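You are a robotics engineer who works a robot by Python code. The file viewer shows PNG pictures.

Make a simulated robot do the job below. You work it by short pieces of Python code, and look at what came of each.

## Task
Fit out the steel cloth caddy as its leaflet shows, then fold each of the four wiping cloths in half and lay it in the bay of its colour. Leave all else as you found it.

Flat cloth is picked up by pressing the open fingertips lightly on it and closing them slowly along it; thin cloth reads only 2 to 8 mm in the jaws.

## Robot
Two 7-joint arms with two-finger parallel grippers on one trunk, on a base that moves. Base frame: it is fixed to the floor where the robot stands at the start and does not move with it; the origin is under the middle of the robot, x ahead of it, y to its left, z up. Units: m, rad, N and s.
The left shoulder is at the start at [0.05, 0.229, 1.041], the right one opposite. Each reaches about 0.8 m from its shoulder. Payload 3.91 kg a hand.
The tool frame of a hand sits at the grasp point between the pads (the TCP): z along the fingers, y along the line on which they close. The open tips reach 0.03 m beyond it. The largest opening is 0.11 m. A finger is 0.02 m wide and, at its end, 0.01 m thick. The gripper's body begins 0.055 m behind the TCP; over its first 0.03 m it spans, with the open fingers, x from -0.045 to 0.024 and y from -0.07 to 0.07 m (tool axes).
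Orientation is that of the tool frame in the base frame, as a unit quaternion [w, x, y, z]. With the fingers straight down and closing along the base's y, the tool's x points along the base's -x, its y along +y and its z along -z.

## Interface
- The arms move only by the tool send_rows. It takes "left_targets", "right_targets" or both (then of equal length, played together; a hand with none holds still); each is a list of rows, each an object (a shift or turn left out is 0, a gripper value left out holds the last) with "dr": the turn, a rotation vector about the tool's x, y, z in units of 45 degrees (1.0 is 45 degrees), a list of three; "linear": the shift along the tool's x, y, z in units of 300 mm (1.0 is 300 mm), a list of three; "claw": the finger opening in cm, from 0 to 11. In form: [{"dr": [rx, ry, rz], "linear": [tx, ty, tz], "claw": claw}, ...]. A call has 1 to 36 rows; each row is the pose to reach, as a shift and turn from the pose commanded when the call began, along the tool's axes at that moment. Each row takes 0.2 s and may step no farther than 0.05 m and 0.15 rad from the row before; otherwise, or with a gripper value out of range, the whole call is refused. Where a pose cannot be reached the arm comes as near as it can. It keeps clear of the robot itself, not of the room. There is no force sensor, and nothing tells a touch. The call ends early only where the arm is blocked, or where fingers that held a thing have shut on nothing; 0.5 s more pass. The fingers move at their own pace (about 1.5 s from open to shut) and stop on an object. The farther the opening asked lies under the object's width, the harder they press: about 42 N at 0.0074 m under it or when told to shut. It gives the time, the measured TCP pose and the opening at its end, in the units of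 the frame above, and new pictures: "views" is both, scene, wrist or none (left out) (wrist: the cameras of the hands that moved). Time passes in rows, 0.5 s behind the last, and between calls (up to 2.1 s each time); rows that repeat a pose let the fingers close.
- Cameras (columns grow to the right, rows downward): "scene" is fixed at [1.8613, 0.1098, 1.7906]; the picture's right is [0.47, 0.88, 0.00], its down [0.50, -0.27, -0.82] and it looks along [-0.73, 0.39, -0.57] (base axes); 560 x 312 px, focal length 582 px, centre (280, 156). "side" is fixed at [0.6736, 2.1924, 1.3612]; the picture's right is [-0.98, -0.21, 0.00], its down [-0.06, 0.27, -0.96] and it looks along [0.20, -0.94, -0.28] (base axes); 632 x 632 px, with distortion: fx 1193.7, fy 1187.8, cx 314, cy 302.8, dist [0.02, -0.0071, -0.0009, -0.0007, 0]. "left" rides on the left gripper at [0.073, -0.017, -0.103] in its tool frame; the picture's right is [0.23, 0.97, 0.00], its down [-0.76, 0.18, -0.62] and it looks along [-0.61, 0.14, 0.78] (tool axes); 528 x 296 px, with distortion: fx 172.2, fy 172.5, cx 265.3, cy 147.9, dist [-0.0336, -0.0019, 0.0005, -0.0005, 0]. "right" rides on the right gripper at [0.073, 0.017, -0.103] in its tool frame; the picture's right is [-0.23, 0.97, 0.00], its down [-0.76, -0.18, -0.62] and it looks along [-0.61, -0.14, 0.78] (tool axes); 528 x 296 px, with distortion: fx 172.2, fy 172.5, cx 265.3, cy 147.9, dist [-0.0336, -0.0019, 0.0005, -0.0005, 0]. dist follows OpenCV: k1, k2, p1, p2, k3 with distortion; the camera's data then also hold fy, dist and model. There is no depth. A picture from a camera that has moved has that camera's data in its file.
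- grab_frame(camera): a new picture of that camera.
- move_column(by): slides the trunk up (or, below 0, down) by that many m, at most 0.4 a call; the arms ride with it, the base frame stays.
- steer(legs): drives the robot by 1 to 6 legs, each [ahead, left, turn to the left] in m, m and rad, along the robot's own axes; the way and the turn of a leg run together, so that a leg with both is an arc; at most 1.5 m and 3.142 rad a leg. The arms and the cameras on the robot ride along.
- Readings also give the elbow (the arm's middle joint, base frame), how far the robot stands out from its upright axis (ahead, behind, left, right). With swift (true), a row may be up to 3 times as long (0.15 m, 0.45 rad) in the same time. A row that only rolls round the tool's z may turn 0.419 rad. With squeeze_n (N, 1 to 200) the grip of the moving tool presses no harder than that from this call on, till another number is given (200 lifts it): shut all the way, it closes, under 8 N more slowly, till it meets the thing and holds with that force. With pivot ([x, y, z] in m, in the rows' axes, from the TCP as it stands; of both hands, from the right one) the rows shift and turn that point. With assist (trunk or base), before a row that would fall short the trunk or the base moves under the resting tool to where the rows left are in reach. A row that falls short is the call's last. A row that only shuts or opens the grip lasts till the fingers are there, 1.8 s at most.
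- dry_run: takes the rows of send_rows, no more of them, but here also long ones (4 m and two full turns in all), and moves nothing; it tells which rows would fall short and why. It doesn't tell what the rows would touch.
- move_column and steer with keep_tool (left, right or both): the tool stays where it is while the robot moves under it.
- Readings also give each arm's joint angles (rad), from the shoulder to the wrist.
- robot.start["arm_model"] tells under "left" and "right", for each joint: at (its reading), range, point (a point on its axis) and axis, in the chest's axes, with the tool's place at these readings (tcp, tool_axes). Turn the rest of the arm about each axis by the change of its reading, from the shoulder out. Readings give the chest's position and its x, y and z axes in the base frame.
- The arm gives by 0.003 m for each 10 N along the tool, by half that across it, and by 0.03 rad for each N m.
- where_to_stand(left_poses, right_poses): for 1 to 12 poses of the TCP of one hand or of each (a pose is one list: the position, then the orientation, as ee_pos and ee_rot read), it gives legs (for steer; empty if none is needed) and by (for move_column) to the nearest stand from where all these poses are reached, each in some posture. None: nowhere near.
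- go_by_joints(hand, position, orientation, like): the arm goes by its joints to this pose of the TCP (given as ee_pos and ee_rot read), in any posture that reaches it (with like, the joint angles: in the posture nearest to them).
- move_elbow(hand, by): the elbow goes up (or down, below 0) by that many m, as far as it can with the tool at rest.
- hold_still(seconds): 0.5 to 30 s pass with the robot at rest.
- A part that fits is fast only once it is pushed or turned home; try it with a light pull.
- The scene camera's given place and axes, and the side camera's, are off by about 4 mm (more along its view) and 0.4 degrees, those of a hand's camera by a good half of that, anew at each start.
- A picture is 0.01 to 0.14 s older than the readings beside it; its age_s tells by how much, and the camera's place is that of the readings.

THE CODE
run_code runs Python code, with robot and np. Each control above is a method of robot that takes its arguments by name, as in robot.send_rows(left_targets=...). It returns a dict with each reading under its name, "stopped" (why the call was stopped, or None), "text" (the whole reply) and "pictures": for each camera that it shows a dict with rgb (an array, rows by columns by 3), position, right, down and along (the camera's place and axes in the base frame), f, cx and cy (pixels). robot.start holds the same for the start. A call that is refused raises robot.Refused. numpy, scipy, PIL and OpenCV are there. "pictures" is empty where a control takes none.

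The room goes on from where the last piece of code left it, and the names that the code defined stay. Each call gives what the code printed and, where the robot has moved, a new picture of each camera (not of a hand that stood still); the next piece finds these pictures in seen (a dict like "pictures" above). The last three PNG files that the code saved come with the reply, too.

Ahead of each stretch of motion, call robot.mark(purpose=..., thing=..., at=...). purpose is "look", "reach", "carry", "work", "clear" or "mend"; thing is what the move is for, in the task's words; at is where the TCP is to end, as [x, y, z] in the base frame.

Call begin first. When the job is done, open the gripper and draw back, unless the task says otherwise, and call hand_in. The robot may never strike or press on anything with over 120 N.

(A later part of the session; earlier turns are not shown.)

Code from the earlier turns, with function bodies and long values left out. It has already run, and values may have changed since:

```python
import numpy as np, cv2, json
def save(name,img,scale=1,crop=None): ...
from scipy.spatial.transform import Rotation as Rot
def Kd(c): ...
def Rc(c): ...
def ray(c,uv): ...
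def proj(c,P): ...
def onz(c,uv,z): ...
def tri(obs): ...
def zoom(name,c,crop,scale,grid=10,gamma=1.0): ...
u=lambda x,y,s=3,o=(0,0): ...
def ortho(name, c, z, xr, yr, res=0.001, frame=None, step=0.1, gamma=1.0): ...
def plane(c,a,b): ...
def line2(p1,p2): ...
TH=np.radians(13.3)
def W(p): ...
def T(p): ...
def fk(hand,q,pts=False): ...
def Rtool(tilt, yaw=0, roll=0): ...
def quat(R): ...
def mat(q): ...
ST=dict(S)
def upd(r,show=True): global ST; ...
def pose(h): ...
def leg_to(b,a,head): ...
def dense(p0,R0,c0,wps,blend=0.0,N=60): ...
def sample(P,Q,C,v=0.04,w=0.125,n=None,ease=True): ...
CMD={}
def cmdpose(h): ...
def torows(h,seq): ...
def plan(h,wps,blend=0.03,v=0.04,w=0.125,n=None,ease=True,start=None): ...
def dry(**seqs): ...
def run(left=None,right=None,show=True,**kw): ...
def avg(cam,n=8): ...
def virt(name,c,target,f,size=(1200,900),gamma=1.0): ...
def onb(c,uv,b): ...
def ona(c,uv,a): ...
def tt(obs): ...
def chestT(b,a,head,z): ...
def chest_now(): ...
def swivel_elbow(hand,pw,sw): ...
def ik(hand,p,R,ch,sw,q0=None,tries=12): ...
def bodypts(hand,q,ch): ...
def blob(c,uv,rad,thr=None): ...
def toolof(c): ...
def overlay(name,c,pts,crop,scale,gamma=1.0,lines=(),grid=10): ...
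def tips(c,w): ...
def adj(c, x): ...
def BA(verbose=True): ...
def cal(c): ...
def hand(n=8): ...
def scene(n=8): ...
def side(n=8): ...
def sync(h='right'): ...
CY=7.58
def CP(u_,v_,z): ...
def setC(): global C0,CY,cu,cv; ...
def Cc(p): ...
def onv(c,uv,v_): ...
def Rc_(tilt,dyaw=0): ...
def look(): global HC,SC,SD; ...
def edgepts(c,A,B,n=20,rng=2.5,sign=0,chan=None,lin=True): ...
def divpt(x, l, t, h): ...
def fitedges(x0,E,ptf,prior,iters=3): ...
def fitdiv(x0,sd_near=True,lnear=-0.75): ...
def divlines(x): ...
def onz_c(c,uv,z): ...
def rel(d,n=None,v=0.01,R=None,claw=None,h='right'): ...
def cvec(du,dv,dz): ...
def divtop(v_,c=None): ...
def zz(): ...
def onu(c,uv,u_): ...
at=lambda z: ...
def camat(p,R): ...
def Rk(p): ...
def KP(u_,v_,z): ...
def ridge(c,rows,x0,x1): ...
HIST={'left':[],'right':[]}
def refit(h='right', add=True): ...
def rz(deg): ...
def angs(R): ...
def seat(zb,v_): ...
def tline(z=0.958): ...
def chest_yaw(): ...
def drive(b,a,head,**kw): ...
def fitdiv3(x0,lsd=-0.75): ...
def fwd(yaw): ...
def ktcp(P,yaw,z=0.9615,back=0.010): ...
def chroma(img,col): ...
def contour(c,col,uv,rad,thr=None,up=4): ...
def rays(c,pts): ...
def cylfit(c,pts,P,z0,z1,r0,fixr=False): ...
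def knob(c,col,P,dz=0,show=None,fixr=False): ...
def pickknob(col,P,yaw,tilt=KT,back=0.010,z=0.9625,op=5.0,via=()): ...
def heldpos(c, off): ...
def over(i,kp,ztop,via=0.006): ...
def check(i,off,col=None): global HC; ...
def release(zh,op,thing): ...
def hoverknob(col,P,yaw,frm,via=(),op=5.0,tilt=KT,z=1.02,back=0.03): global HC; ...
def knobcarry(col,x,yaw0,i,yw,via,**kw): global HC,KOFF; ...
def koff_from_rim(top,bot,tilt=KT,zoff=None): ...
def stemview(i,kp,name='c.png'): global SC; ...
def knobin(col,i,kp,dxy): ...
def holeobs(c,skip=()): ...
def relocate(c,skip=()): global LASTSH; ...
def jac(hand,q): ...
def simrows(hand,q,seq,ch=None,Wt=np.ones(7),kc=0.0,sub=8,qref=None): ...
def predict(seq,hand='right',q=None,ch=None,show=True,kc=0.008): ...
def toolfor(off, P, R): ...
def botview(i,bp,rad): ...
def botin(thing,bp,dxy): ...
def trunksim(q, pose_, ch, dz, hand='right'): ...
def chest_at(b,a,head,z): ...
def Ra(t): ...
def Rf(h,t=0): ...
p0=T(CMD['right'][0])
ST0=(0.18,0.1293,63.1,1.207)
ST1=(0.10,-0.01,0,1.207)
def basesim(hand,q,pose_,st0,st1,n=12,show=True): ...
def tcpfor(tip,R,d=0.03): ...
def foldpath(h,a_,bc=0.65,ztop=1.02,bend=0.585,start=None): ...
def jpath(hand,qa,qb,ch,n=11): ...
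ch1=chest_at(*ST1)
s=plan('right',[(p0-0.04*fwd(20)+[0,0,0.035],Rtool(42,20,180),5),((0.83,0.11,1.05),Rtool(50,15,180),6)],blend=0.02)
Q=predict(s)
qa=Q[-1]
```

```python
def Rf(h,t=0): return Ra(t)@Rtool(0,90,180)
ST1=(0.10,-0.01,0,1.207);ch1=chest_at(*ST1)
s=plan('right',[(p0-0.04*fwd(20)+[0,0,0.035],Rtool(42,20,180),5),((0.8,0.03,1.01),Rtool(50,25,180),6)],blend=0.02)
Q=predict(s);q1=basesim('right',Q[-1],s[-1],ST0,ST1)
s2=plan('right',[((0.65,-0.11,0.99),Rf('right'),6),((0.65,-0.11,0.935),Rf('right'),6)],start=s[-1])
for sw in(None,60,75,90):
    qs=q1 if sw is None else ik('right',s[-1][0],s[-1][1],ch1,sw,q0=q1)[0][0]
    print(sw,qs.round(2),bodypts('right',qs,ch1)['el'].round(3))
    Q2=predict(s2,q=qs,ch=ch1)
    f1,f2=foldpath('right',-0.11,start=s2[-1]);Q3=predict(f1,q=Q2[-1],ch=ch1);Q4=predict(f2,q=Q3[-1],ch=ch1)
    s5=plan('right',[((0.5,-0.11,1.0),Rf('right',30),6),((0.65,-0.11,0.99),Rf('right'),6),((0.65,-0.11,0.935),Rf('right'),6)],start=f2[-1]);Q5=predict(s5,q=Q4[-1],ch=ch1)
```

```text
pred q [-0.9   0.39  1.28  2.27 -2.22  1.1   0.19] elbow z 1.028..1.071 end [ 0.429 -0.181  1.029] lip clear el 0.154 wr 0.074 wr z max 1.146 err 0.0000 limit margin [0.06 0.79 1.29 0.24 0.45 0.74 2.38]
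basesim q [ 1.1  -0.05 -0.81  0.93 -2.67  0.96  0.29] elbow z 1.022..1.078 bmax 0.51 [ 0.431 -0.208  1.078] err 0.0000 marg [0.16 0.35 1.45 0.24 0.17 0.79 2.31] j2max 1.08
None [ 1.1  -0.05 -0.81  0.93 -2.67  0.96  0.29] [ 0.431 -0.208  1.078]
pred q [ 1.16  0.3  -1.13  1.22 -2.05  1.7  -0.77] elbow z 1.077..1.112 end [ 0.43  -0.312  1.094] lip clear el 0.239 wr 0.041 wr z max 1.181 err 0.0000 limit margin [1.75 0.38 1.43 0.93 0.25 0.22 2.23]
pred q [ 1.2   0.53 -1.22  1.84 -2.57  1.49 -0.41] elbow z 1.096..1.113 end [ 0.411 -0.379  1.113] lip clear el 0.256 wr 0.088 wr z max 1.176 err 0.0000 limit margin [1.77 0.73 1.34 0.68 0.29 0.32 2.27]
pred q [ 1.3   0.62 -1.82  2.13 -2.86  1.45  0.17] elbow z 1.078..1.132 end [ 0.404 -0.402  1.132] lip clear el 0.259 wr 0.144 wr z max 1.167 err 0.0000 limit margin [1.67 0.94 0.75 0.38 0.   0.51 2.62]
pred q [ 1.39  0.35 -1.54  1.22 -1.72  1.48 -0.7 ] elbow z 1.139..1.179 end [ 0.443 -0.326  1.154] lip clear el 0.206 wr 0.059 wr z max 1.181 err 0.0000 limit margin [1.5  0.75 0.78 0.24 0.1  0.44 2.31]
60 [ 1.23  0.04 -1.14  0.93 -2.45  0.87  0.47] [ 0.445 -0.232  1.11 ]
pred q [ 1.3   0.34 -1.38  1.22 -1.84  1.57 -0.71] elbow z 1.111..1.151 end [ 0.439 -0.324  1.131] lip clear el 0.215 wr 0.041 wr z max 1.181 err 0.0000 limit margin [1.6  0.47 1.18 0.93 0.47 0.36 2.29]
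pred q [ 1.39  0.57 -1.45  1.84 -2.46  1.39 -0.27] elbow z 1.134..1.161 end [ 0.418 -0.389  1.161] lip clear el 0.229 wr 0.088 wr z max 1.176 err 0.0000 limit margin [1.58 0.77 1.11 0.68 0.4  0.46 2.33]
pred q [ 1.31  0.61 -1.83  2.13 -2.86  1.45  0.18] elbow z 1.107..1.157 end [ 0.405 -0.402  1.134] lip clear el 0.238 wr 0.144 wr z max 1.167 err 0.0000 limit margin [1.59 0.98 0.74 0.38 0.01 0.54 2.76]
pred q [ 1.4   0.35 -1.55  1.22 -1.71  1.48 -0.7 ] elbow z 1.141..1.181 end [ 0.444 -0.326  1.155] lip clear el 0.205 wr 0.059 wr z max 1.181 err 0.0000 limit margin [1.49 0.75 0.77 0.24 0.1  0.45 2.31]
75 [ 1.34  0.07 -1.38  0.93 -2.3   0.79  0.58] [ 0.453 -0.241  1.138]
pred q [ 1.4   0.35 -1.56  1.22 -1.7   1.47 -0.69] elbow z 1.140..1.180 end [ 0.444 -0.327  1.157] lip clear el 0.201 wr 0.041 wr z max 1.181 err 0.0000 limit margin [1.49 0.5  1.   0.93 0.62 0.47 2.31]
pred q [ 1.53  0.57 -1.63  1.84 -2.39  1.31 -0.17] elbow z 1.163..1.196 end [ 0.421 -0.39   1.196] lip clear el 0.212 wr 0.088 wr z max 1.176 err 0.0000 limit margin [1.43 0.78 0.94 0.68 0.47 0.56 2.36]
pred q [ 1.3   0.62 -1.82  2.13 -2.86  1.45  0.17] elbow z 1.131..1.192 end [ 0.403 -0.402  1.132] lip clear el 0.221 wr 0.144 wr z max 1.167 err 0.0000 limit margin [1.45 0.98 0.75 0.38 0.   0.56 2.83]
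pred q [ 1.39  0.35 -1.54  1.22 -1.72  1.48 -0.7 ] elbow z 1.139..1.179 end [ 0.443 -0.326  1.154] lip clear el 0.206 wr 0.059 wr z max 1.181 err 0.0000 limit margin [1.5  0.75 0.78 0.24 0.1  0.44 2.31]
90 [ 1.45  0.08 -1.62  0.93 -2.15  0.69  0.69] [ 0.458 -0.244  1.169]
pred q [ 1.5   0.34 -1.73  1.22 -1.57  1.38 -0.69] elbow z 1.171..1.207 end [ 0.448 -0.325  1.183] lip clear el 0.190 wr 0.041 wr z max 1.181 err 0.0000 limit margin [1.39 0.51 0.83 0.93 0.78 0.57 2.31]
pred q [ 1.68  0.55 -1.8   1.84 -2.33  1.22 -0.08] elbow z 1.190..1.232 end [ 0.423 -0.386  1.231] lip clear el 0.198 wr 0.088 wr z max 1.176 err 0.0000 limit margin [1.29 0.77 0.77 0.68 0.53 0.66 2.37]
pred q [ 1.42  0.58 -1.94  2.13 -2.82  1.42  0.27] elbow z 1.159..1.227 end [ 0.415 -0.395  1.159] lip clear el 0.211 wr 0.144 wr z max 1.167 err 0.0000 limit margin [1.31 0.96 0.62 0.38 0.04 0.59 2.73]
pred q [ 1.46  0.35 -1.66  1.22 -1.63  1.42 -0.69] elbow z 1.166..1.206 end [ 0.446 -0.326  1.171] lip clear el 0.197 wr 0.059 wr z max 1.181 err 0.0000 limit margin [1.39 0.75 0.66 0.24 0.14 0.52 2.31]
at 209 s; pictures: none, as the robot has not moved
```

```python
BAYV={'blue':0.244,'yellow':0.081,'red':-0.081,'green':-0.244}
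def Rl(t,dy=0): return rz(CY+dy)@Ra(t)@Rtool(0,90,180)
RE=Rtool(0,0,180)
def wp(tip,R,c=None): return (tcpfor(tip,R),R,c)
ST1=(0.08,-0.01,0,1.207);ch1=chest_at(*ST1)
qL=ik('left',W(np.array([0.58,0.09,0.99])),Rf('left',30),ch1,60,q0=np.array([1.3,0.35,-1.2,1.5,1.0,-1.75,-0.75]))[0][0];print(qL.round(2))
for col,STL,aH in(('red',(0.18,0.22,-63,1.207),0.22),('green',(0.18,0.06,-70,1.207),0.10)):
    st=(W(np.array([0.58,0.09,0.99])),Rf('left',30),5)
    s=plan('left',[((0.63,0.1,0.98),RE,6),((0.63,0.1,0.935),RE,6)],start=st);Q=predict(s,'left',q=qL,ch=ch1)
    s1=plan('left',[wp((0.63,0.06,1.02),Rl(35,-70),0),wp((0.66,0.03,1.13),Rl(70,-35),0),wp((0.8,aH,1.16),Rl(85),0)],start=s[-1]);Q=predict(s1,'left',q=Q[-1],ch=ch1)
    q2=basesim('left',Q[-1],s1[-1],ST1,STL);ch2=chest_at(*STL);v=BAYV[col]
    s2=plan('left',[wp(CP(-0.05,v,1.165),Rl(85),0),wp(CP(0.275,v,1.16),Rl(85),0)],start=s1[-1]);Q=predict(s2,'left',q=q2,ch=ch2)
    s3=plan('left',[wp(CP(0.275,v,1.11),Rl(82),0),wp(CP(0.175,v,1.01),Rl(58),0),wp(CP(0.07,v,0.925),Rl(25),0)],start=s2[-1],v=0.025);Q=predict(s3,'left',q=Q[-1],ch=ch2)
    s4=plan('left',[wp(CP(0.05,v,1.0),Rl(35),4),wp(CP(-0.12,v,1.02),Rl(45),4)],start=s3[-1]);Q=predict(s4,'left',q=Q[-1],ch=ch2)
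    q5=basesim('left',Q[-1],s4[-1],STL,(0.08,STL[1]+0.045,0,1.207));print()
```

```text
[ 0.99  0.5  -1.06  1.93  0.65 -1.7  -0.47]
pred q [ 1.22  0.35 -1.24  1.24  1.19 -1.65 -2.32] elbow z 1.064..1.127 end [0.412 0.306 1.11 ] lip clear el 0.251 wr 0.068 wr z max 1.171 err 0.0000 limit margin [1.69 0.75 1.32 0.6  1.63 0.3  0.68]
pred q [ 0.91  0.47 -0.65  1.6  -0.14 -0.97 -0.69] elbow z 1.044..1.109 end [0.363 0.348 1.047] lip clear el 0.265 wr 0.076 wr z max 1.208 err 0.0000 limit margin [1.76 0.77 1.36 0.51 1.57 0.37 0.72]
basesim q [-0.32  0.82  0.55  2.51 -0.4  -1.75 -0.61] elbow z 1.008..1.078 bmax 0.59 [0.593 0.428 1.008] err 0.0272 marg [0.61 0.96 1.97 0.   2.46 0.23 2.34] j2max 1.14
pred q [ 0.6   1.19  0.06  0.8  -0.18 -0.57 -0.59] elbow z 0.992..1.124 end [0.7   0.338 1.124] lip clear el 0.084 wr 0.031 wr z max 1.184 err 0.0128 limit margin [0.64 1.14 1.78 0.   2.47 0.33 2.28]
pred q [-0.1   1.09  0.5   1.32  0.7  -1.47 -0.82] elbow z 1.071..1.121 end [0.657 0.402 1.071] lip clear el 0.087 wr 0.186 wr z max 1.170 err 0.0000 limit margin [0.84 1.38 2.06 0.75 2.17 0.54 2.18]
pred q [-0.45  0.82  0.76  2.4   0.33 -1.92 -0.48] elbow z 1.018..1.070 end [0.582 0.453 1.018] lip clear el 0.143 wr 0.036 wr z max 1.179 err 0.0000 limit margin [0.51 1.22 1.76 0.12 2.19 0.09 2.21]
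basesim q [ 1.31 -0.31 -0.86  0.54  0.17 -1.19 -0.68] elbow z 1.038..1.146 bmax 0.60 [0.415 0.386 1.146] err 0.0000 marg [0.68 0.09 1.71 0.2  2.46 0.1  2.33] j2max 1.06

pred q [ 1.22  0.35 -1.24  1.24  1.19 -1.65 -2.32] elbow z 1.064..1.127 end [0.412 0.306 1.11 ] lip clear el 0.251 wr 0.068 wr z max 1.171 err 0.0000 limit margin [1.69 0.75 1.32 0.6  1.63 0.3  0.68]
pred q [ 1.    0.21 -0.8   1.48 -0.33 -1.12 -0.59] elbow z 1.042..1.109 end [0.395 0.269 1.053] lip clear el 0.265 wr 0.076 wr z max 1.208 err 0.0000 limit margin [1.76 0.61 1.36 0.52 1.57 0.37 0.72]
basesim q [-0.95  0.68  1.14  2.51 -0.17 -1.51 -0.39] elbow z 1.030..1.090 bmax 0.56 [0.546 0.333 1.066] err 0.0524 marg [0.01 0.73 1.43 0.   2.53 0.31 2.4 ] j2max 1.17
pred q [-0.85  1.65  0.52  0.63  0.19 -0.44  0.16] elbow z 1.069..1.217 end [0.715 0.161 1.217] lip clear el -0.008 wr 0.031 wr z max 1.184 err 0.0331 limit margin [0.01 0.91 1.4  0.   2.67 0.47 2.61]
pred q [-0.62  1.19  0.83  1.24  0.92 -1.3  -0.78] elbow z 1.116..1.219 end [0.671 0.237 1.116] lip clear el -0.009 wr 0.204 wr z max 1.170 err 0.0000 limit margin [0.02 0.87 1.71 0.58 1.94 0.7  2.22]
pred q [-0.8   0.78  1.08  2.36  0.46 -1.77 -0.41] elbow z 1.056..1.112 end [0.581 0.304 1.056] lip clear el 0.100 wr 0.037 wr z max 1.179 err 0.0000 limit margin [0.15 1.19 1.45 0.15 2.   0.24 2.24]
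basesim q [-0.96  2.57  0.93  1.78  1.15 -0.97 -0.  ] elbow z 1.077..1.352 bmax 0.63 [0.356 0.489 1.352] err 0.2702 marg [0.   0.   1.63 0.22 1.7  0.24 2.65] j2max 2.57
at 209 s; pictures: none, as the robot has not moved
```

```python
ST1=(0.09,-0.01,0,1.207);ch1=chest_at(*ST1)
PW=np.array([0.79,0.02,1.01])
s=plan('right',[(p0-0.04*fwd(20)+[0,0,0.035],Rtool(42,20,180),5),(PW,Rtool(50,25,180),6)],blend=0.02)
Q=predict(s);q1=basesim('right',Q[-1],s[-1],ST0,ST1)
robot.mark(purpose='clear',thing='orange bottle',at=W(PW).tolist())
r=run(right=s,squeeze_n=200);refit()
q1=basesim('right',np.array(ST['right_joint angles']),s[-1],ST0,ST1);print(leg_to(*ST1[:3]))
```

```text
pred q [-0.92  0.34  1.31  2.29 -2.19  1.09  0.16] elbow z 1.029..1.071 end [ 0.413 -0.183  1.03 ] lip clear el 0.155 wr 0.073 wr z max 1.146 err 0.0000 limit margin [0.04 0.74 1.26 0.22 0.45 0.73 2.38]
basesim q [ 1.08 -0.03 -0.81  0.96 -2.66  0.97  0.28] elbow z 1.021..1.074 bmax 0.50 [ 0.42  -0.216  1.074] err 0.0000 marg [0.13 0.37 1.41 0.22 0.18 0.79 2.32] j2max 1.08
t 210.5 stopped None base(b,a) [0.18   0.1293] head 63.1 chest z 1.2073
  left tcp [-0.0336  0.6035  1.2702] w 0.11 elbow [-0.2287  0.3367  1.414 ] q [ 0.314  2.32   0.003  1.887  2.327 -1.494  0.229]
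  right tcp [0.7901 0.0197 1.01  ] w 0.0599 elbow [ 0.4139 -0.1699  1.0111] q [-0.84   0.321  1.321  2.292 -2.196  1.148  0.101]
  err right [ 0.1149 -0.3384  0.    ] mm [ 0.1213 -0.1241  0.1575] deg
basesim q [ 1.07 -0.05 -0.76  0.96 -2.69  0.98  0.26] elbow z 1.005..1.070 bmax 0.49 [ 0.418 -0.211  1.07 ] err 0.0000 marg [0.21 0.36 1.41 0.22 0.15 0.76 2.42] j2max 0.97
[-0.1550352580869265, -0.07709404231655788, -1.1008712094847541]
at 210 s; pictures: scene, right, side
```

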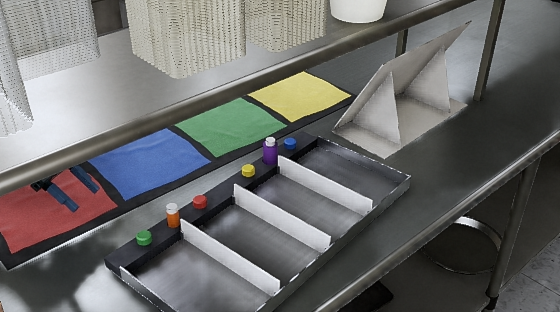

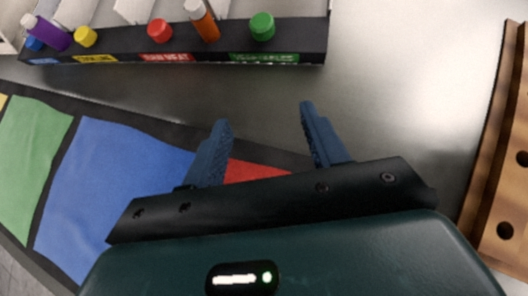

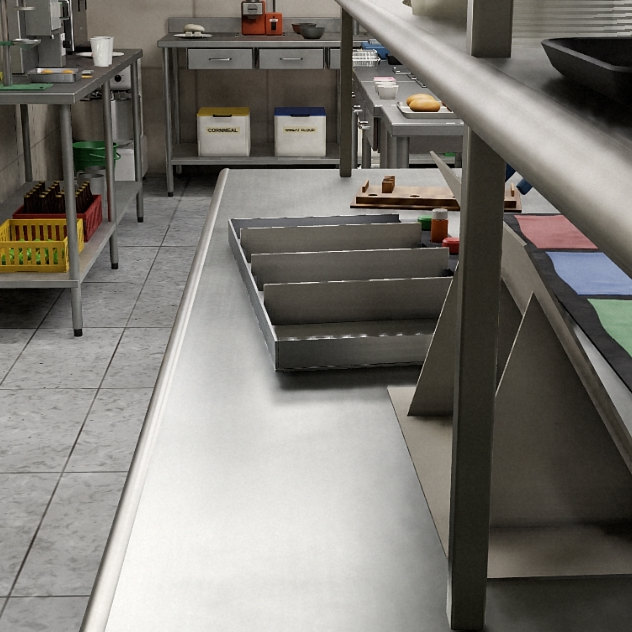

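```python
robot.mark(purpose='reach',thing='red wiping cloth',at=W(np.array([0.65,-0.11,0.935])).tolist())
r=drive(*ST1[:3],keep_tool='right');print(r['text'][:400]);print(ST['stands out'])
```

```text
t 214.0 stopped None base(b,a) [0.1683 0.0799] head 43.1 chest z 1.2065
  left tcp [0.133  0.5965 1.2703] w 0.11 elbow [-0.1419  0.4128  1.414 ] q [ 0.314  2.321  0.005  1.885  2.328 -1.496  0.229]
  right tcp [0.7901 0.0175 1.0105] w 0.0599 elbow [ 0.4895 -0.2627  1.0149] q [-0.349  0.85   0.52   2.229 -2.538  1.244  0.522]
t: 214.0
left_ee_pos: [-0.0078, 0.6111, 1.2703]
left_ee_rot: [0.078, -0.471, 0.878, 0.043]
left_gripper_width: 0.11
left_joint angles: [0.314, 2.321, 0.005, 1.885, 2.328, -1.496, 0.229]
left_elbow: [-0.2331, 0.3691, 1.414]
right_ee_pos: [0.7649, 0.1988, 1.0105]
right_ee_rot: [-0.136, 0.857, 0.295, 0.4]
right_gripper_width: 0.0599
right_joint angles: [-0.349, 0.85, 0.52, 2.229, -2.538, 1.244, 0.522
[0.45, 0.3, 0.53, 0.54]
at 214 s; pictures: scene, left, side
```

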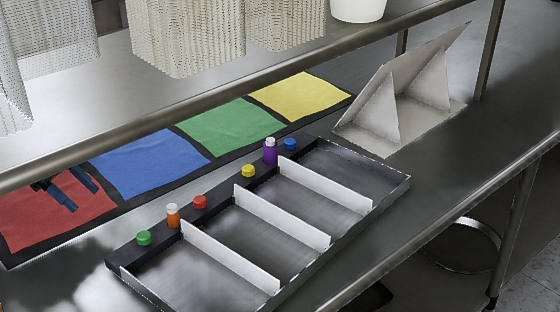

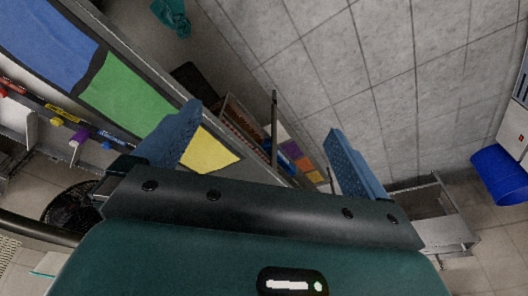

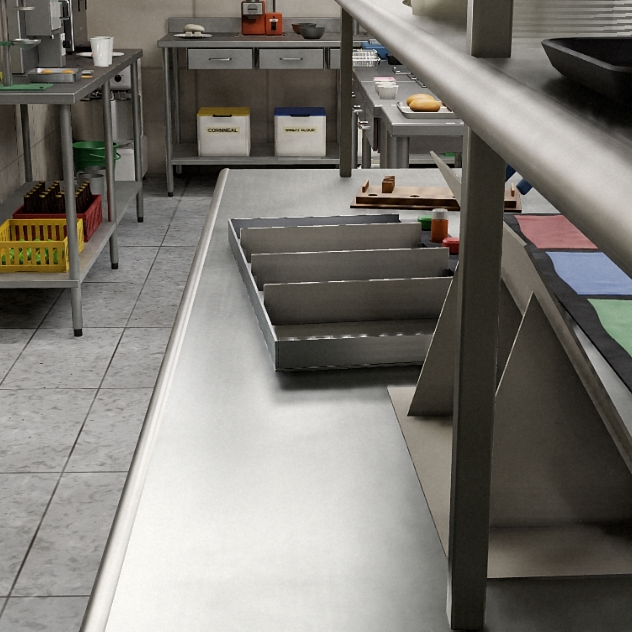

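```python
print(r['text'][400:]);print({k:v for k,v in r.items() if k not in('text','pictures','arm_model')})
```

```text
]
right_elbow: [0.5368, -0.143, 1.0149]
trunk travel left (down, up): [-0.426, 0.077]
robot x, y, heading: [0.1454, 0.1165, 0.985]
stands out: [0.45, 0.3, 0.53, 0.54]
chest position: [0.146, 0.1152, 1.2065]
chest axes: [[0.5494, 0.8356, 0.0], [-0.8356, 0.5494, 0.0001], [0.0, -0.0001, 1.0]]
cut short: leg 1
{'stopped': None, 't': 214.0, 'left_ee_pos': [-0.0078, 0.6111, 1.2703], 'left_ee_rot': [0.078, -0.471, 0.878, 0.043], 'left_gripper_width': 0.11, 'left_joint angles': [0.314, 2.321, 0.005, 1.885, 2.328, -1.496, 0.229], 'left_elbow': [-0.2331, 0.3691, 1.414], 'right_ee_pos': [0.7649, 0.1988, 1.0105], 'right_ee_rot': [-0.136, 0.857, 0.295, 0.4], 'right_gripper_width': 0.0599, 'right_joint angles': [-0.349, 0.85, 0.52, 2.229, -2.538, 1.244, 0.522], 'right_elbow': [0.5368, -0.143, 1.0149], 'trunk travel left (down, up)': [-0.426, 0.077], 'robot x, y, heading': [0.1454, 0.1165, 0.985], 'stands out': [0.45, 0.3, 0.53, 0.54], 'chest position': [0.146, 0.1152, 1.2065], 'chest axes': [[0.5494, 0.8356, 0.0], [-0.8356, 0.5494, 0.0001], [0.0, -0.0001, 1.0]], 'cut short': 'leg 1'}
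at 214 s; pictures: none, as the robot has not moved
```

```python
def stance(): 
    x,y,h=ST['robot x, y, heading'];b,a=T([x,y,0])[:2];return (b,a,np.degrees(h-TH),ST['chest position'][2])
pr=pose('right');qn=np.array(ST['right_joint angles'])
for f in(0.2,0.4,0.6,1.0):
    q1=basesim('right',qn,pr,stance(),tuple(np.array(stance())*(1-f)+f*np.array(ST1)))
```

```text
basesim q [ 0.14  0.91 -0.02  2.07 -2.59  1.25  0.58] elbow z 1.017..1.025 bmax 0.50 [ 0.501 -0.274  1.022] err 0.0000 marg [0.64 1.27 2.09 0.3  0.27 0.76 2.41] j2max 0.94
basesim q [ 0.52  0.71 -0.35  1.87 -2.66  1.27  0.49] elbow z 1.007..1.024 bmax 0.50 [ 0.489 -0.258  1.007] err 0.0000 marg [0.68 1.11 2.13 0.31 0.2  0.73 2.41] j2max 0.94
basesim q [ 0.74  0.47 -0.54  1.63 -2.71  1.23  0.42] elbow z 1.006..1.024 bmax 0.50 [ 0.47  -0.244  1.012] err 0.0000 marg [0.71 0.87 2.03 0.32 0.15 0.73 2.41] j2max 0.93
basesim q [ 1.06 -0.04 -0.76  0.97 -2.7   0.98  0.26] elbow z 1.006..1.070 bmax 0.50 [ 0.417 -0.212  1.07 ] err 0.0000 marg [0.79 0.36 1.81 0.35 0.14 0.74 2.41] j2max 0.93
at 214 s; pictures: none, as the robot has not moved
```

```python
r=drive(*ST1[:3],keep_tool='right');print(r.get('cut short'),ST['stands out'])
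```

```text
t 220.5 stopped None base(b,a) [ 0.0891 -0.0075] head 0.9 chest z 1.2065
  left tcp [0.4126 0.3956 1.2702] w 0.11 elbow [0.0855 0.4453 1.4138] q [ 0.314  2.321  0.005  1.885  2.328 -1.496  0.229]
  right tcp [0.7887 0.0258 1.0104] w 0.0599 elbow [ 0.4194 -0.2082  1.068 ] q [ 1.059 -0.042 -0.747  0.976 -2.712  0.995  0.265]
None [0.74, 0.3, 0.53, 0.3]
at 220 s; pictures: scene, right, left, side
```

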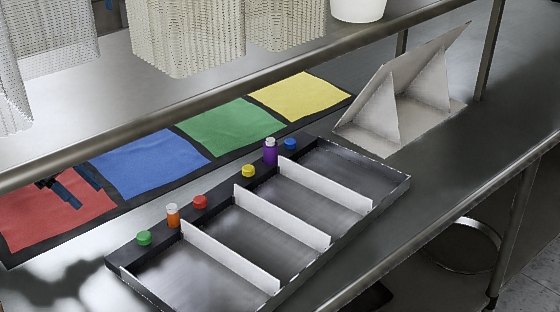

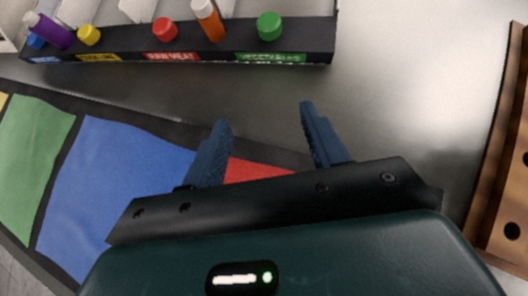

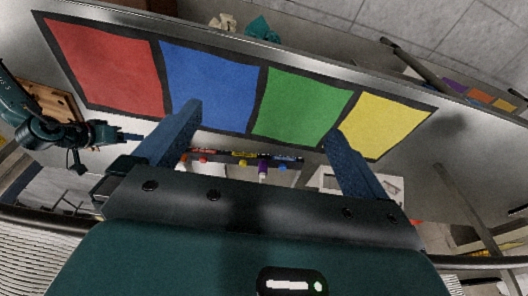

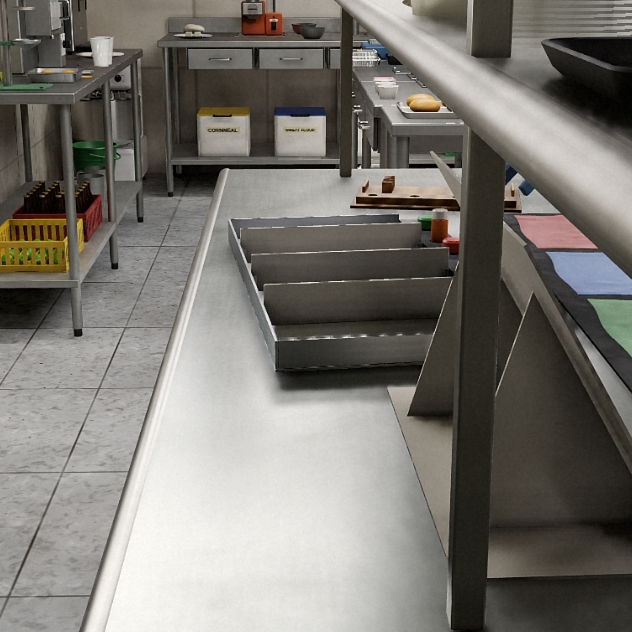

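```python
LC=avg('left',16);LC0=LC
ortho('a.png',LC,0.905,(0.42,0.95),(-0.25,1.05),0.001,frame=W,step=0.05)
zoom('b.png',LC,(0,0,200,200),5,grid=20)
SC=scene()
def outline(c,col,ctr,z=0.905,rad=400):
    uv=proj(c,W(np.array([ctr[0],ctr[1],z])))[0];pts=contour(c,col,uv,rad,thr=0.5)
    return np.array([T(onz(c,p,z)) for p in pts])
CA={'red':-0.01,'blue':0.265,'green':0.54,'yellow':0.815}
for col in CA:
    for nm,c in(('L',LC),('S',SC)):
        O=outline(c,col,(0.62,CA[col]))
        row=[]
        for da in(-0.1,0,0.1):
            m=np.abs(O[:,1]-CA[col]-da)<0.012
            row.append((O[m,0].min().round(3),O[m,0].max().round(3)) if m.any() else None)
        m=np.abs(O[:,0]-0.65)<0.015
        print(col,nm,[tuple(map(float,x)) for x in row if x],'a',O[m,1].min().round(3),O[m,1].max().round(3))
```

```text
red L [(0.515, 0.769), (0.517, 0.778), (0.519, 0.773)] a -0.137 0.125
red S [(0.581, 0.77), (0.547, 0.779), (0.545, 0.775)] a -0.129 0.099
blue L [(0.512, 0.936), (0.515, 0.775), (0.517, 0.772)] a 0.141 0.401
blue S [(0.543, 0.77), (0.542, 0.78), (0.541, 0.775)] a 0.139 0.402
green L [(0.509, 0.764), (0.512, 0.776), (0.515, 0.77)] a 0.416 0.675
green S [(0.539, 0.767), (0.538, 0.777), (0.537, 0.773)] a 0.413 0.675
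yellow L [(0.506, 0.672), (0.508, 0.739), (0.511, 0.772)] a 0.69 0.958
yellow S [(0.532, 0.767), (0.529, 0.777), (0.527, 0.774)] a 0.686 0.956
at 220 s; pictures: a.png, b.png
```

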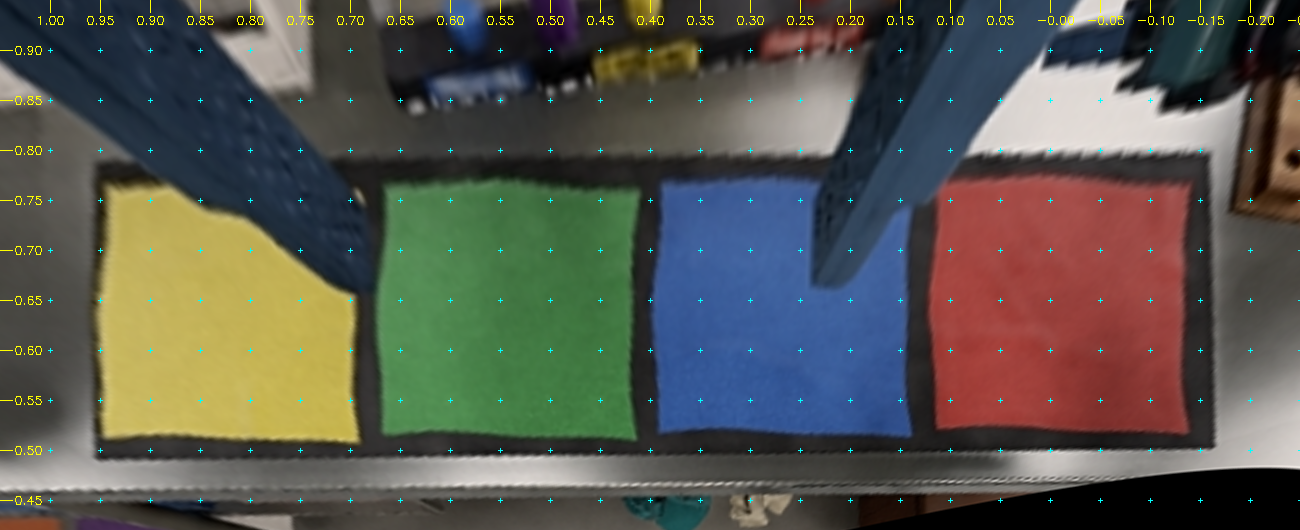

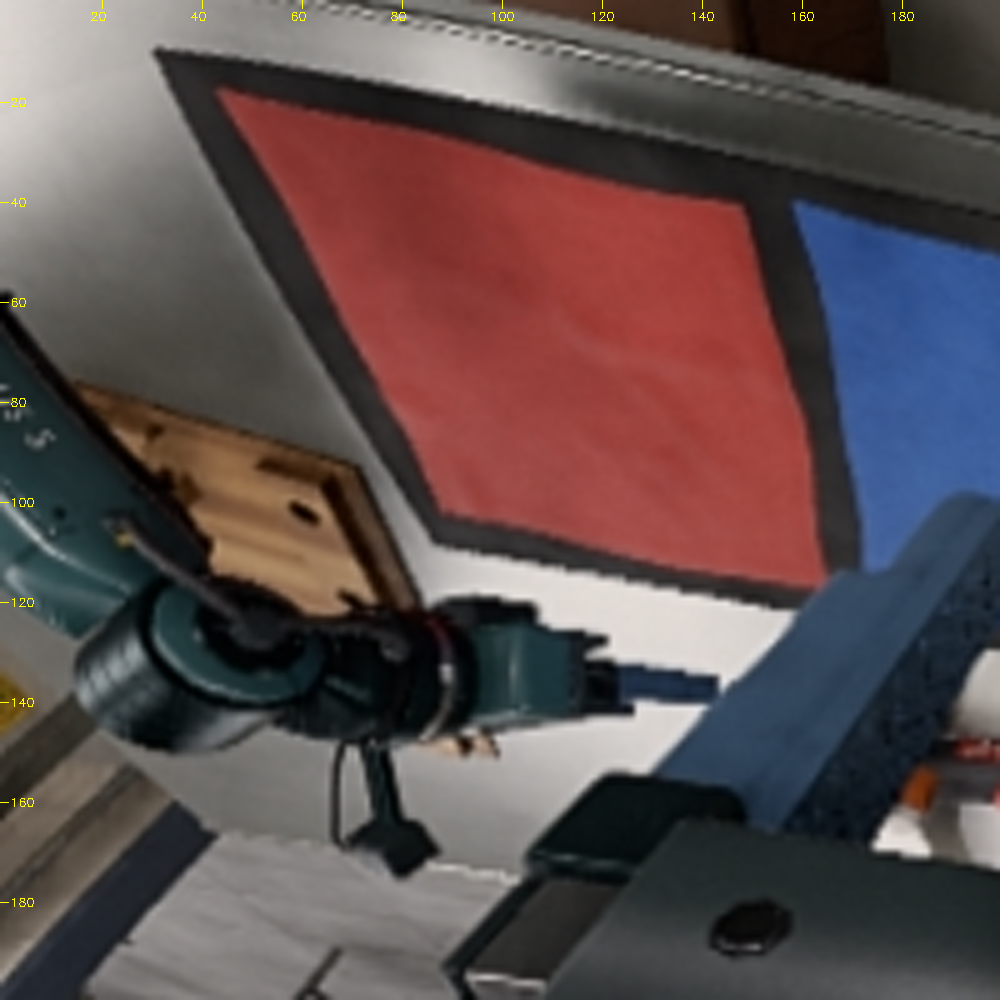

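```python
CMD.pop('left',None);HIST['left']=[];HIST['right']=[]
BC=0.645;AR,AL=-0.107,0.096
robot.mark(purpose='reach',thing='red wiping cloth',at=W(np.array([BC,AR,0.935])).tolist())
s=plan('right',[((BC,AR,0.98),Rf('right'),6)]);Q=predict(s)
dry(right=s)
r=run(right=s);refit()
PL=np.array([0.625,AL,1.02]);RL_=Rf('left',10)
qb=ik('left',W(PL),RL_,chest_now(),70,q0=np.array([1.3,0.35,-1.2,1.5,1.0,-1.75,-0.75]))[0][0];print(qb.round(2));jpath('left',np.array(ST['left_joint angles']),qb,chest_now())
```

```text
pred q [ 1.2   0.29 -1.04  1.23 -2.06  1.82 -0.77] elbow z 1.068..1.106 end [ 0.429 -0.306  1.106] lip clear el 0.250 wr 0.050 wr z max 1.173 err 0.0001 limit margin [1.77 0.39 1.52 0.97 0.2  0.19 2.23]
{'right': 13} every row is in reach
t 223.4 stopped None base(b,a) [ 0.0892 -0.0075] head 0.9 chest z 1.2067
  left tcp [0.4129 0.3953 1.2702] w 0.11 elbow [0.0855 0.4453 1.4138] q [ 0.314  2.321  0.005  1.885  2.328 -1.494  0.229]
  right tcp [ 0.645  -0.1076  0.9797] w 0.0599 elbow [ 0.4289 -0.3069  1.106 ] q [ 1.196  0.291 -1.042  1.241 -2.058  1.815 -0.766]
  err right [-0.0449 -0.5565 -0.3   ] mm [ 0.2322 -0.1087  0.025 ] deg
[ 1.32  0.42 -1.2   1.51  1.17 -1.71 -0.6 ]
   tcp [0.41 0.4  1.27] dev 0.00 wr [0.38 0.39 1.46] el [0.09 0.45 1.41] cam [0.32 0.41 1.36]
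   tcp [0.42 0.44 1.24] dev 0.05 wr [0.38 0.45 1.42] el [0.08 0.48 1.36] cam [0.32 0.46 1.32]
   tcp [0.43 0.46 1.2 ] dev 0.10 wr [0.39 0.49 1.38] el [0.1  0.51 1.31] cam [0.34 0.5  1.28]
   tcp [0.45 0.46 1.15] dev 0.14 wr [0.41 0.51 1.33] el [0.12 0.53 1.26] cam [0.36 0.51 1.22]
   tcp [0.48 0.45 1.1 ] dev 0.17 wr [0.44 0.5  1.28] el [0.15 0.53 1.21] cam [0.4  0.51 1.18]
   tcp [0.51 0.41 1.06] dev 0.18 wr [0.48 0.47 1.24] el [0.2  0.52 1.17] cam [0.44 0.49 1.13]
   tcp [0.54 0.36 1.03] dev 0.17 wr [0.53 0.43 1.21] el [0.24 0.5  1.14] cam [0.49 0.45 1.1 ]
   tcp [0.57 0.3  1.01] dev 0.14 wr [0.56 0.36 1.19] el [0.29 0.47 1.12] cam [0.53 0.4  1.09]
   tcp [0.6  0.24 1.  ] dev 0.10 wr [0.59 0.28 1.19] el [0.34 0.43 1.12] cam [0.57 0.33 1.09]
   tcp [0.62 0.17 1.01] dev 0.06 wr [0.6  0.19 1.2 ] el [0.38 0.39 1.12] cam [0.61 0.25 1.1 ]
   tcp [0.63 0.1  1.02] dev 0.00 wr [0.59 0.1  1.21] el [0.42 0.33 1.14] cam [0.62 0.17 1.12]
at 223 s; pictures: scene, right, side
```

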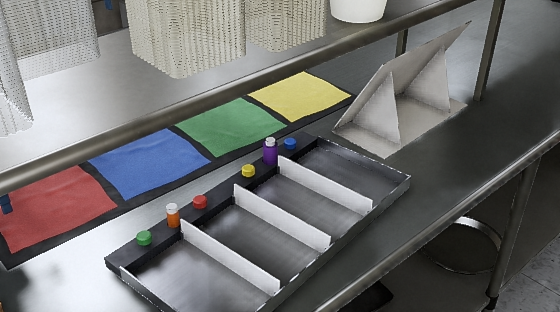

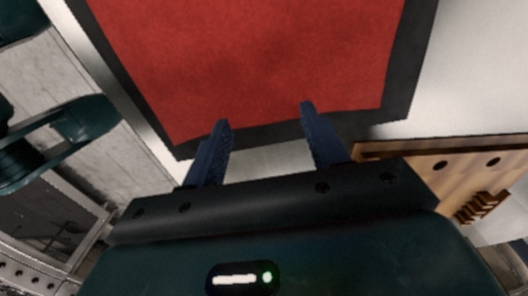

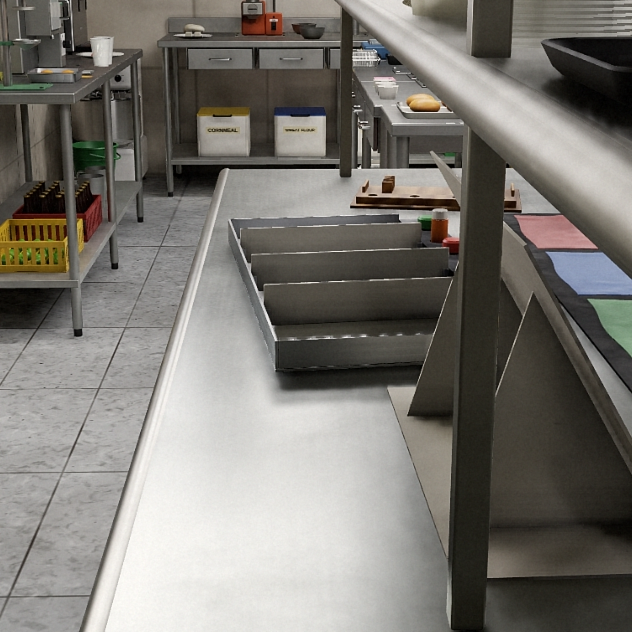

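```python
def quat(R): x,y,z,w=Rot.from_matrix(R).as_quat();return [float(w),float(x),float(y),float(z)]
robot.mark(purpose='reach',thing='red wiping cloth',at=W(np.array([BC,AL,0.935])).tolist())
try:
    r=robot.go_by_joints(hand='left',position=W(PL).tolist(),orientation=quat(RL_),like=qb.tolist());upd(r);CMD.pop('left',None)
    print({k:v for k,v in r.items() if k not in ST or k in('stopped',)}.keys())
except robot.Refused as e: print('refused',e)
LC=avg('left');HC=hand()
ortho('a.png',LC,0.905,(0.45,0.85),(-0.22,0.25),0.0006,frame=W,step=0.05)
ortho('b.png',HC,0.905,(0.45,0.85),(-0.22,0.25),0.0006,frame=W,step=0.05)
```

```text
t 227.6 stopped None base(b,a) [ 0.0892 -0.0075] head 0.9 chest z 1.2063
  left tcp [0.6255 0.0964 1.0204] w 0.11 elbow [0.4172 0.3298 1.1341] q [ 1.295  0.407 -1.168  1.506  1.14  -1.738 -0.609]
  right tcp [ 0.6452 -0.1076  0.9798] w 0.0599 elbow [ 0.4288 -0.3069  1.1052] q [ 1.197  0.291 -1.04   1.239 -2.058  1.815 -0.764]
dict_keys(['stopped'])
at 228 s; pictures: scene, left, side, a.png, b.png
```

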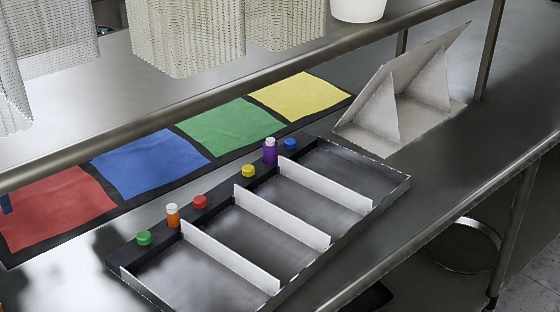

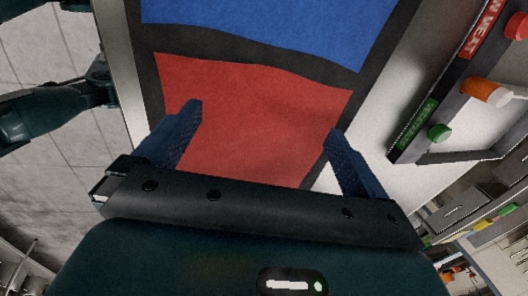

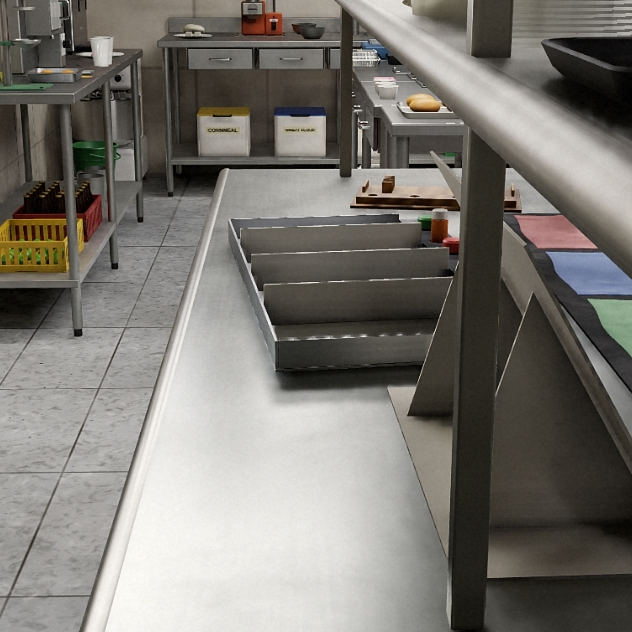

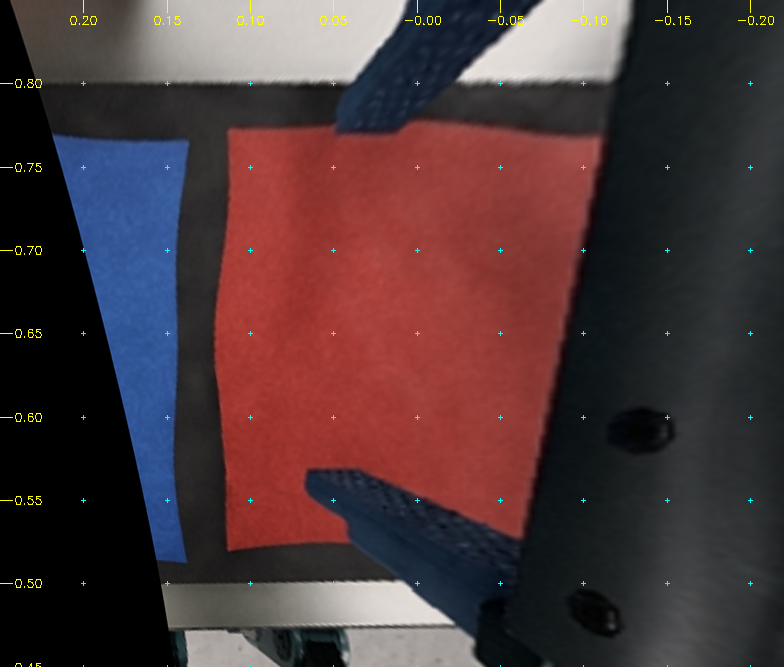

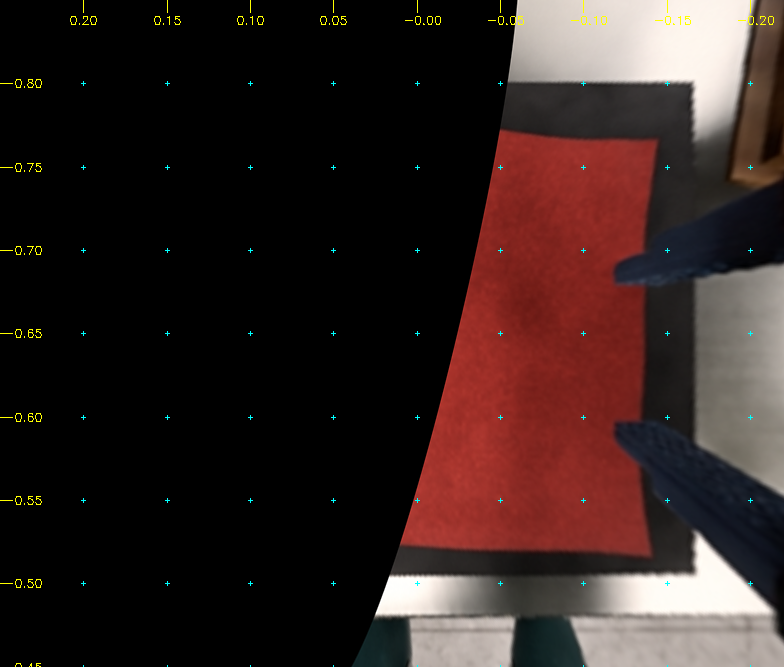

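```python
def dz(): return {h:round(1000*(ST[h+'_ee_pos'][2]-CMD[h][0][2]),1) for h in CMD}
def both(wl,wr,n=None,**kw):
    a=plan('left',wl,n=n,**kw);b=plan('right',wr,n=n,**kw);n=max(len(a),len(b))
    return plan('left',wl,n=n,**kw),plan('right',wr,n=n,**kw)
PLp=np.array([0.647,0.096,0.934]);PRp=np.array([0.643,-0.112,0.934]);RF=Rf('left')
sl,sr=both([(PLp+[0,0,0.03],RF,6),(PLp,RF,6)],[(PRp+[0,0,0.02],RF,6),(PRp,RF,6)],v=0.018,blend=0.015)
print(len(sl));r=run(left=sl,right=sr);print(dz())
```

```text
7
t 229.2 stopped None base(b,a) [ 0.0892 -0.0075] head 0.9 chest z 1.2055
  left tcp [0.6462 0.0953 0.9361] w 0.0596 elbow [0.421  0.2943 1.1071] q [ 1.215  0.288 -1.21   1.166  1.159 -1.656 -0.787]
  right tcp [ 0.6434 -0.1118  0.9368] w 0.0599 elbow [ 0.4205 -0.3079  1.0851] q [ 1.127  0.293 -1.058  1.216 -2.108  1.747 -0.789]
  err left [-0.8437 -0.6918  2.1   ] mm [-0.1797 -0.1422  0.096 ] deg
  err right [0.4333 0.1792 2.8   ] mm [-0.3219  0.0375 -0.0649] deg
{'right': np.float64(2.8), 'left': np.float64(2.1)}
at 229 s; pictures: scene, right, left, side
```

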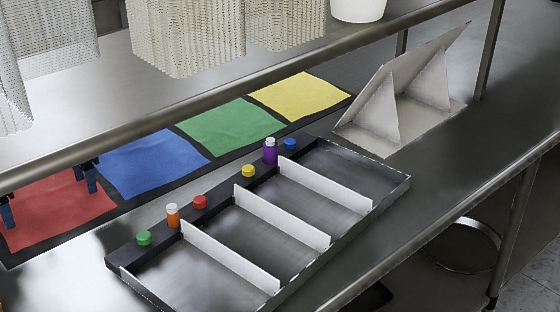

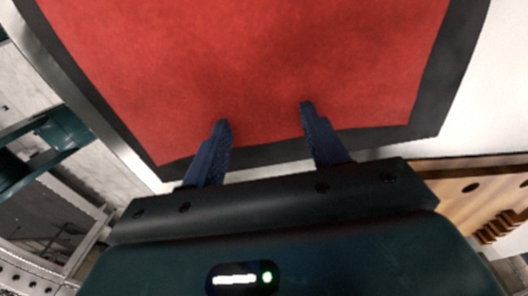

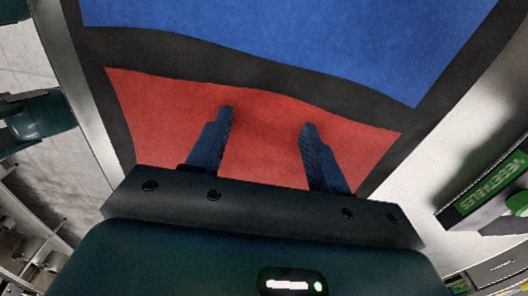

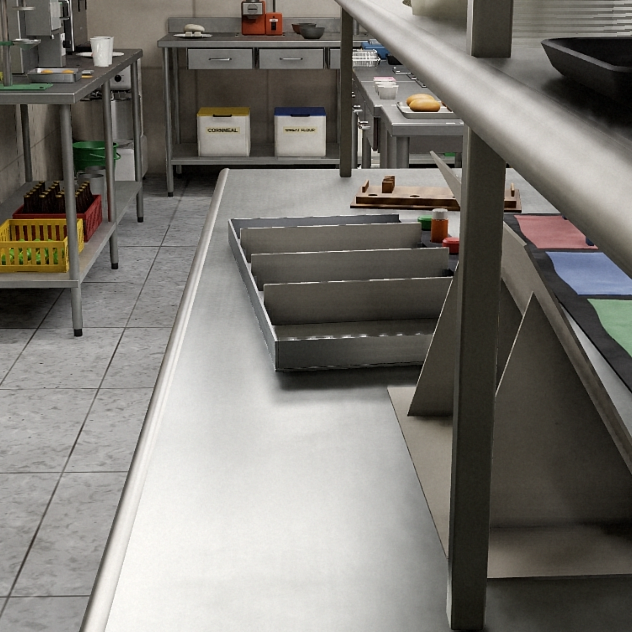

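```python
robot.mark(purpose='work',thing='red wiping cloth',at=W(np.array([0.645,0.096,0.935])).tolist())
def closing(h,dzm,c0=6.0,step=0.6):
    p,R=CMD[h];p=p+[0,0,dzm/1000];cs=list(np.arange(c0-step,1.19,-step))+[0]
    return [(p,R,c) for c in cs]
r=run(left=closing('left',0.5),right=closing('right',1.2));print(dz())
LC=avg('left');HC=hand();SC=scene()
zoom('a.png',SC,(0,140,140,280),7,grid=0)
```

```text
t 237.5 stopped None base(b,a) [ 0.0892 -0.0075] head 0.9 chest z 1.2064
  left tcp [0.6464 0.0949 0.9362] w 0.0031 elbow [0.422  0.2947 1.1121] q [ 1.232  0.293 -1.239  1.162  1.185 -1.639 -0.784]
  right tcp [ 0.6431 -0.1112  0.9368] w 0.0028 elbow [ 0.4208 -0.307   1.086 ] q [ 1.127  0.293 -1.063  1.218 -2.108  1.747 -0.792]
  err left [-0.6208 -1.0528  1.7   ] mm [-0.3221  0.0376  0.025 ] deg
  err right [0.0617 0.7808 1.6   ] mm [-0.483   0.0563  0.3469] deg
{'right': np.float64(1.6), 'left': np.float64(1.7)}
at 238 s; pictures: scene, right, left, side, a.png
```

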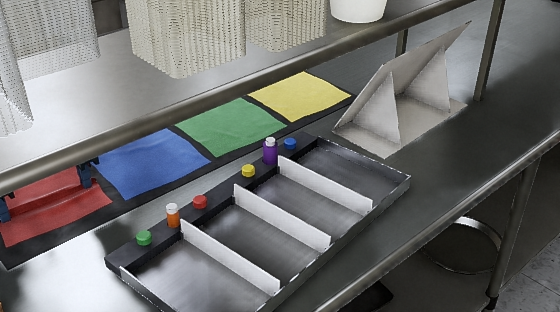

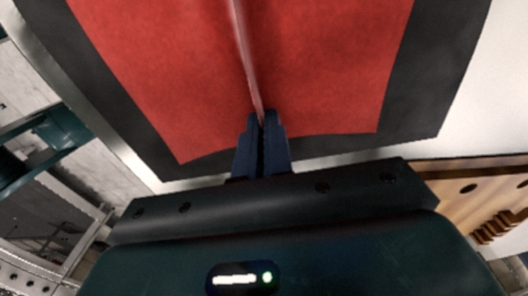

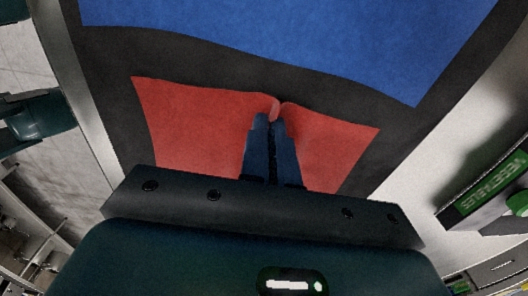

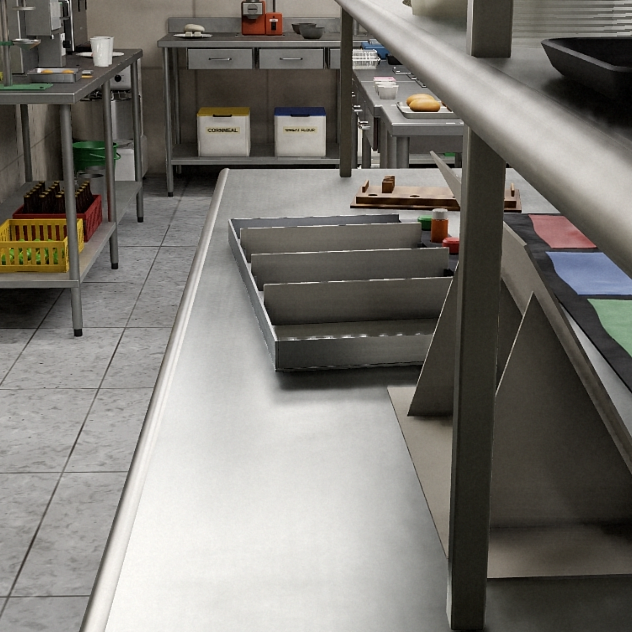

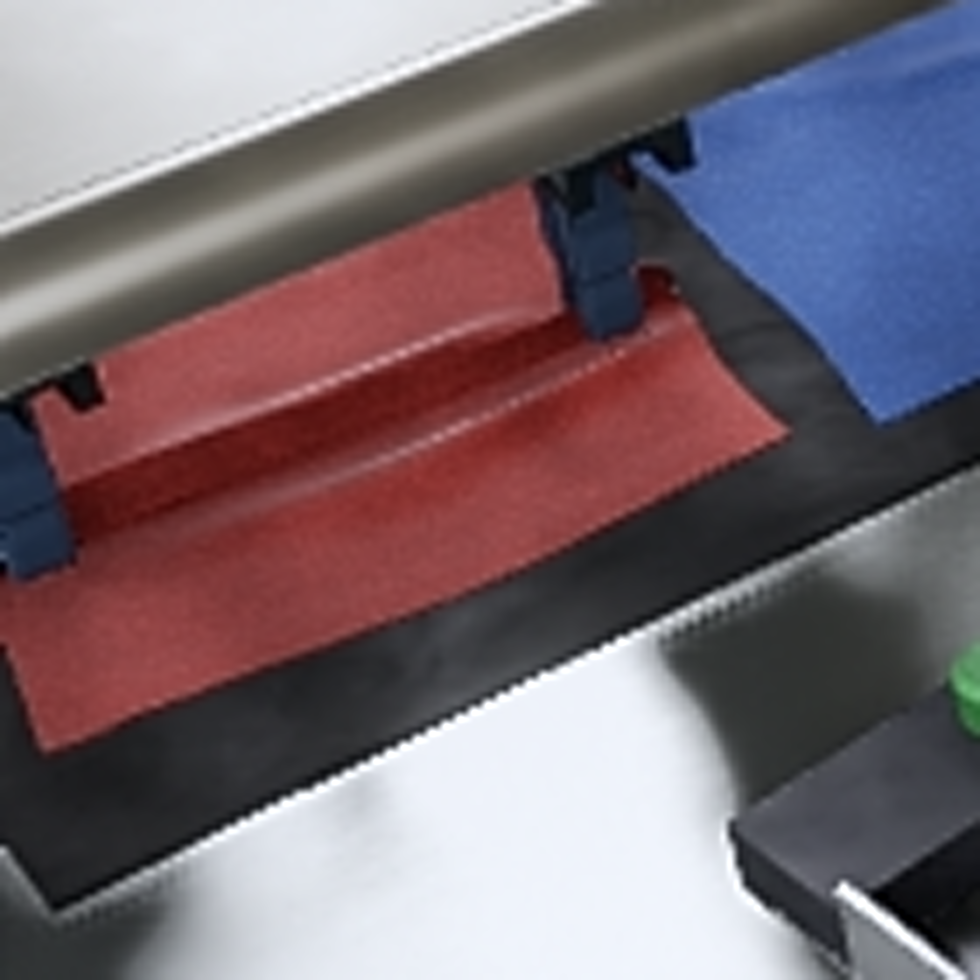

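```python
ortho('a.png',LC,0.906,(0.48,0.82),(-0.02,0.2),0.0005,frame=W,step=0.05)
ortho('b.png',HC,0.906,(0.48,0.82),(-0.2,0.02),0.0005,frame=W,step=0.05)
```

```text
at 238 s; pictures: a.png, b.png
```

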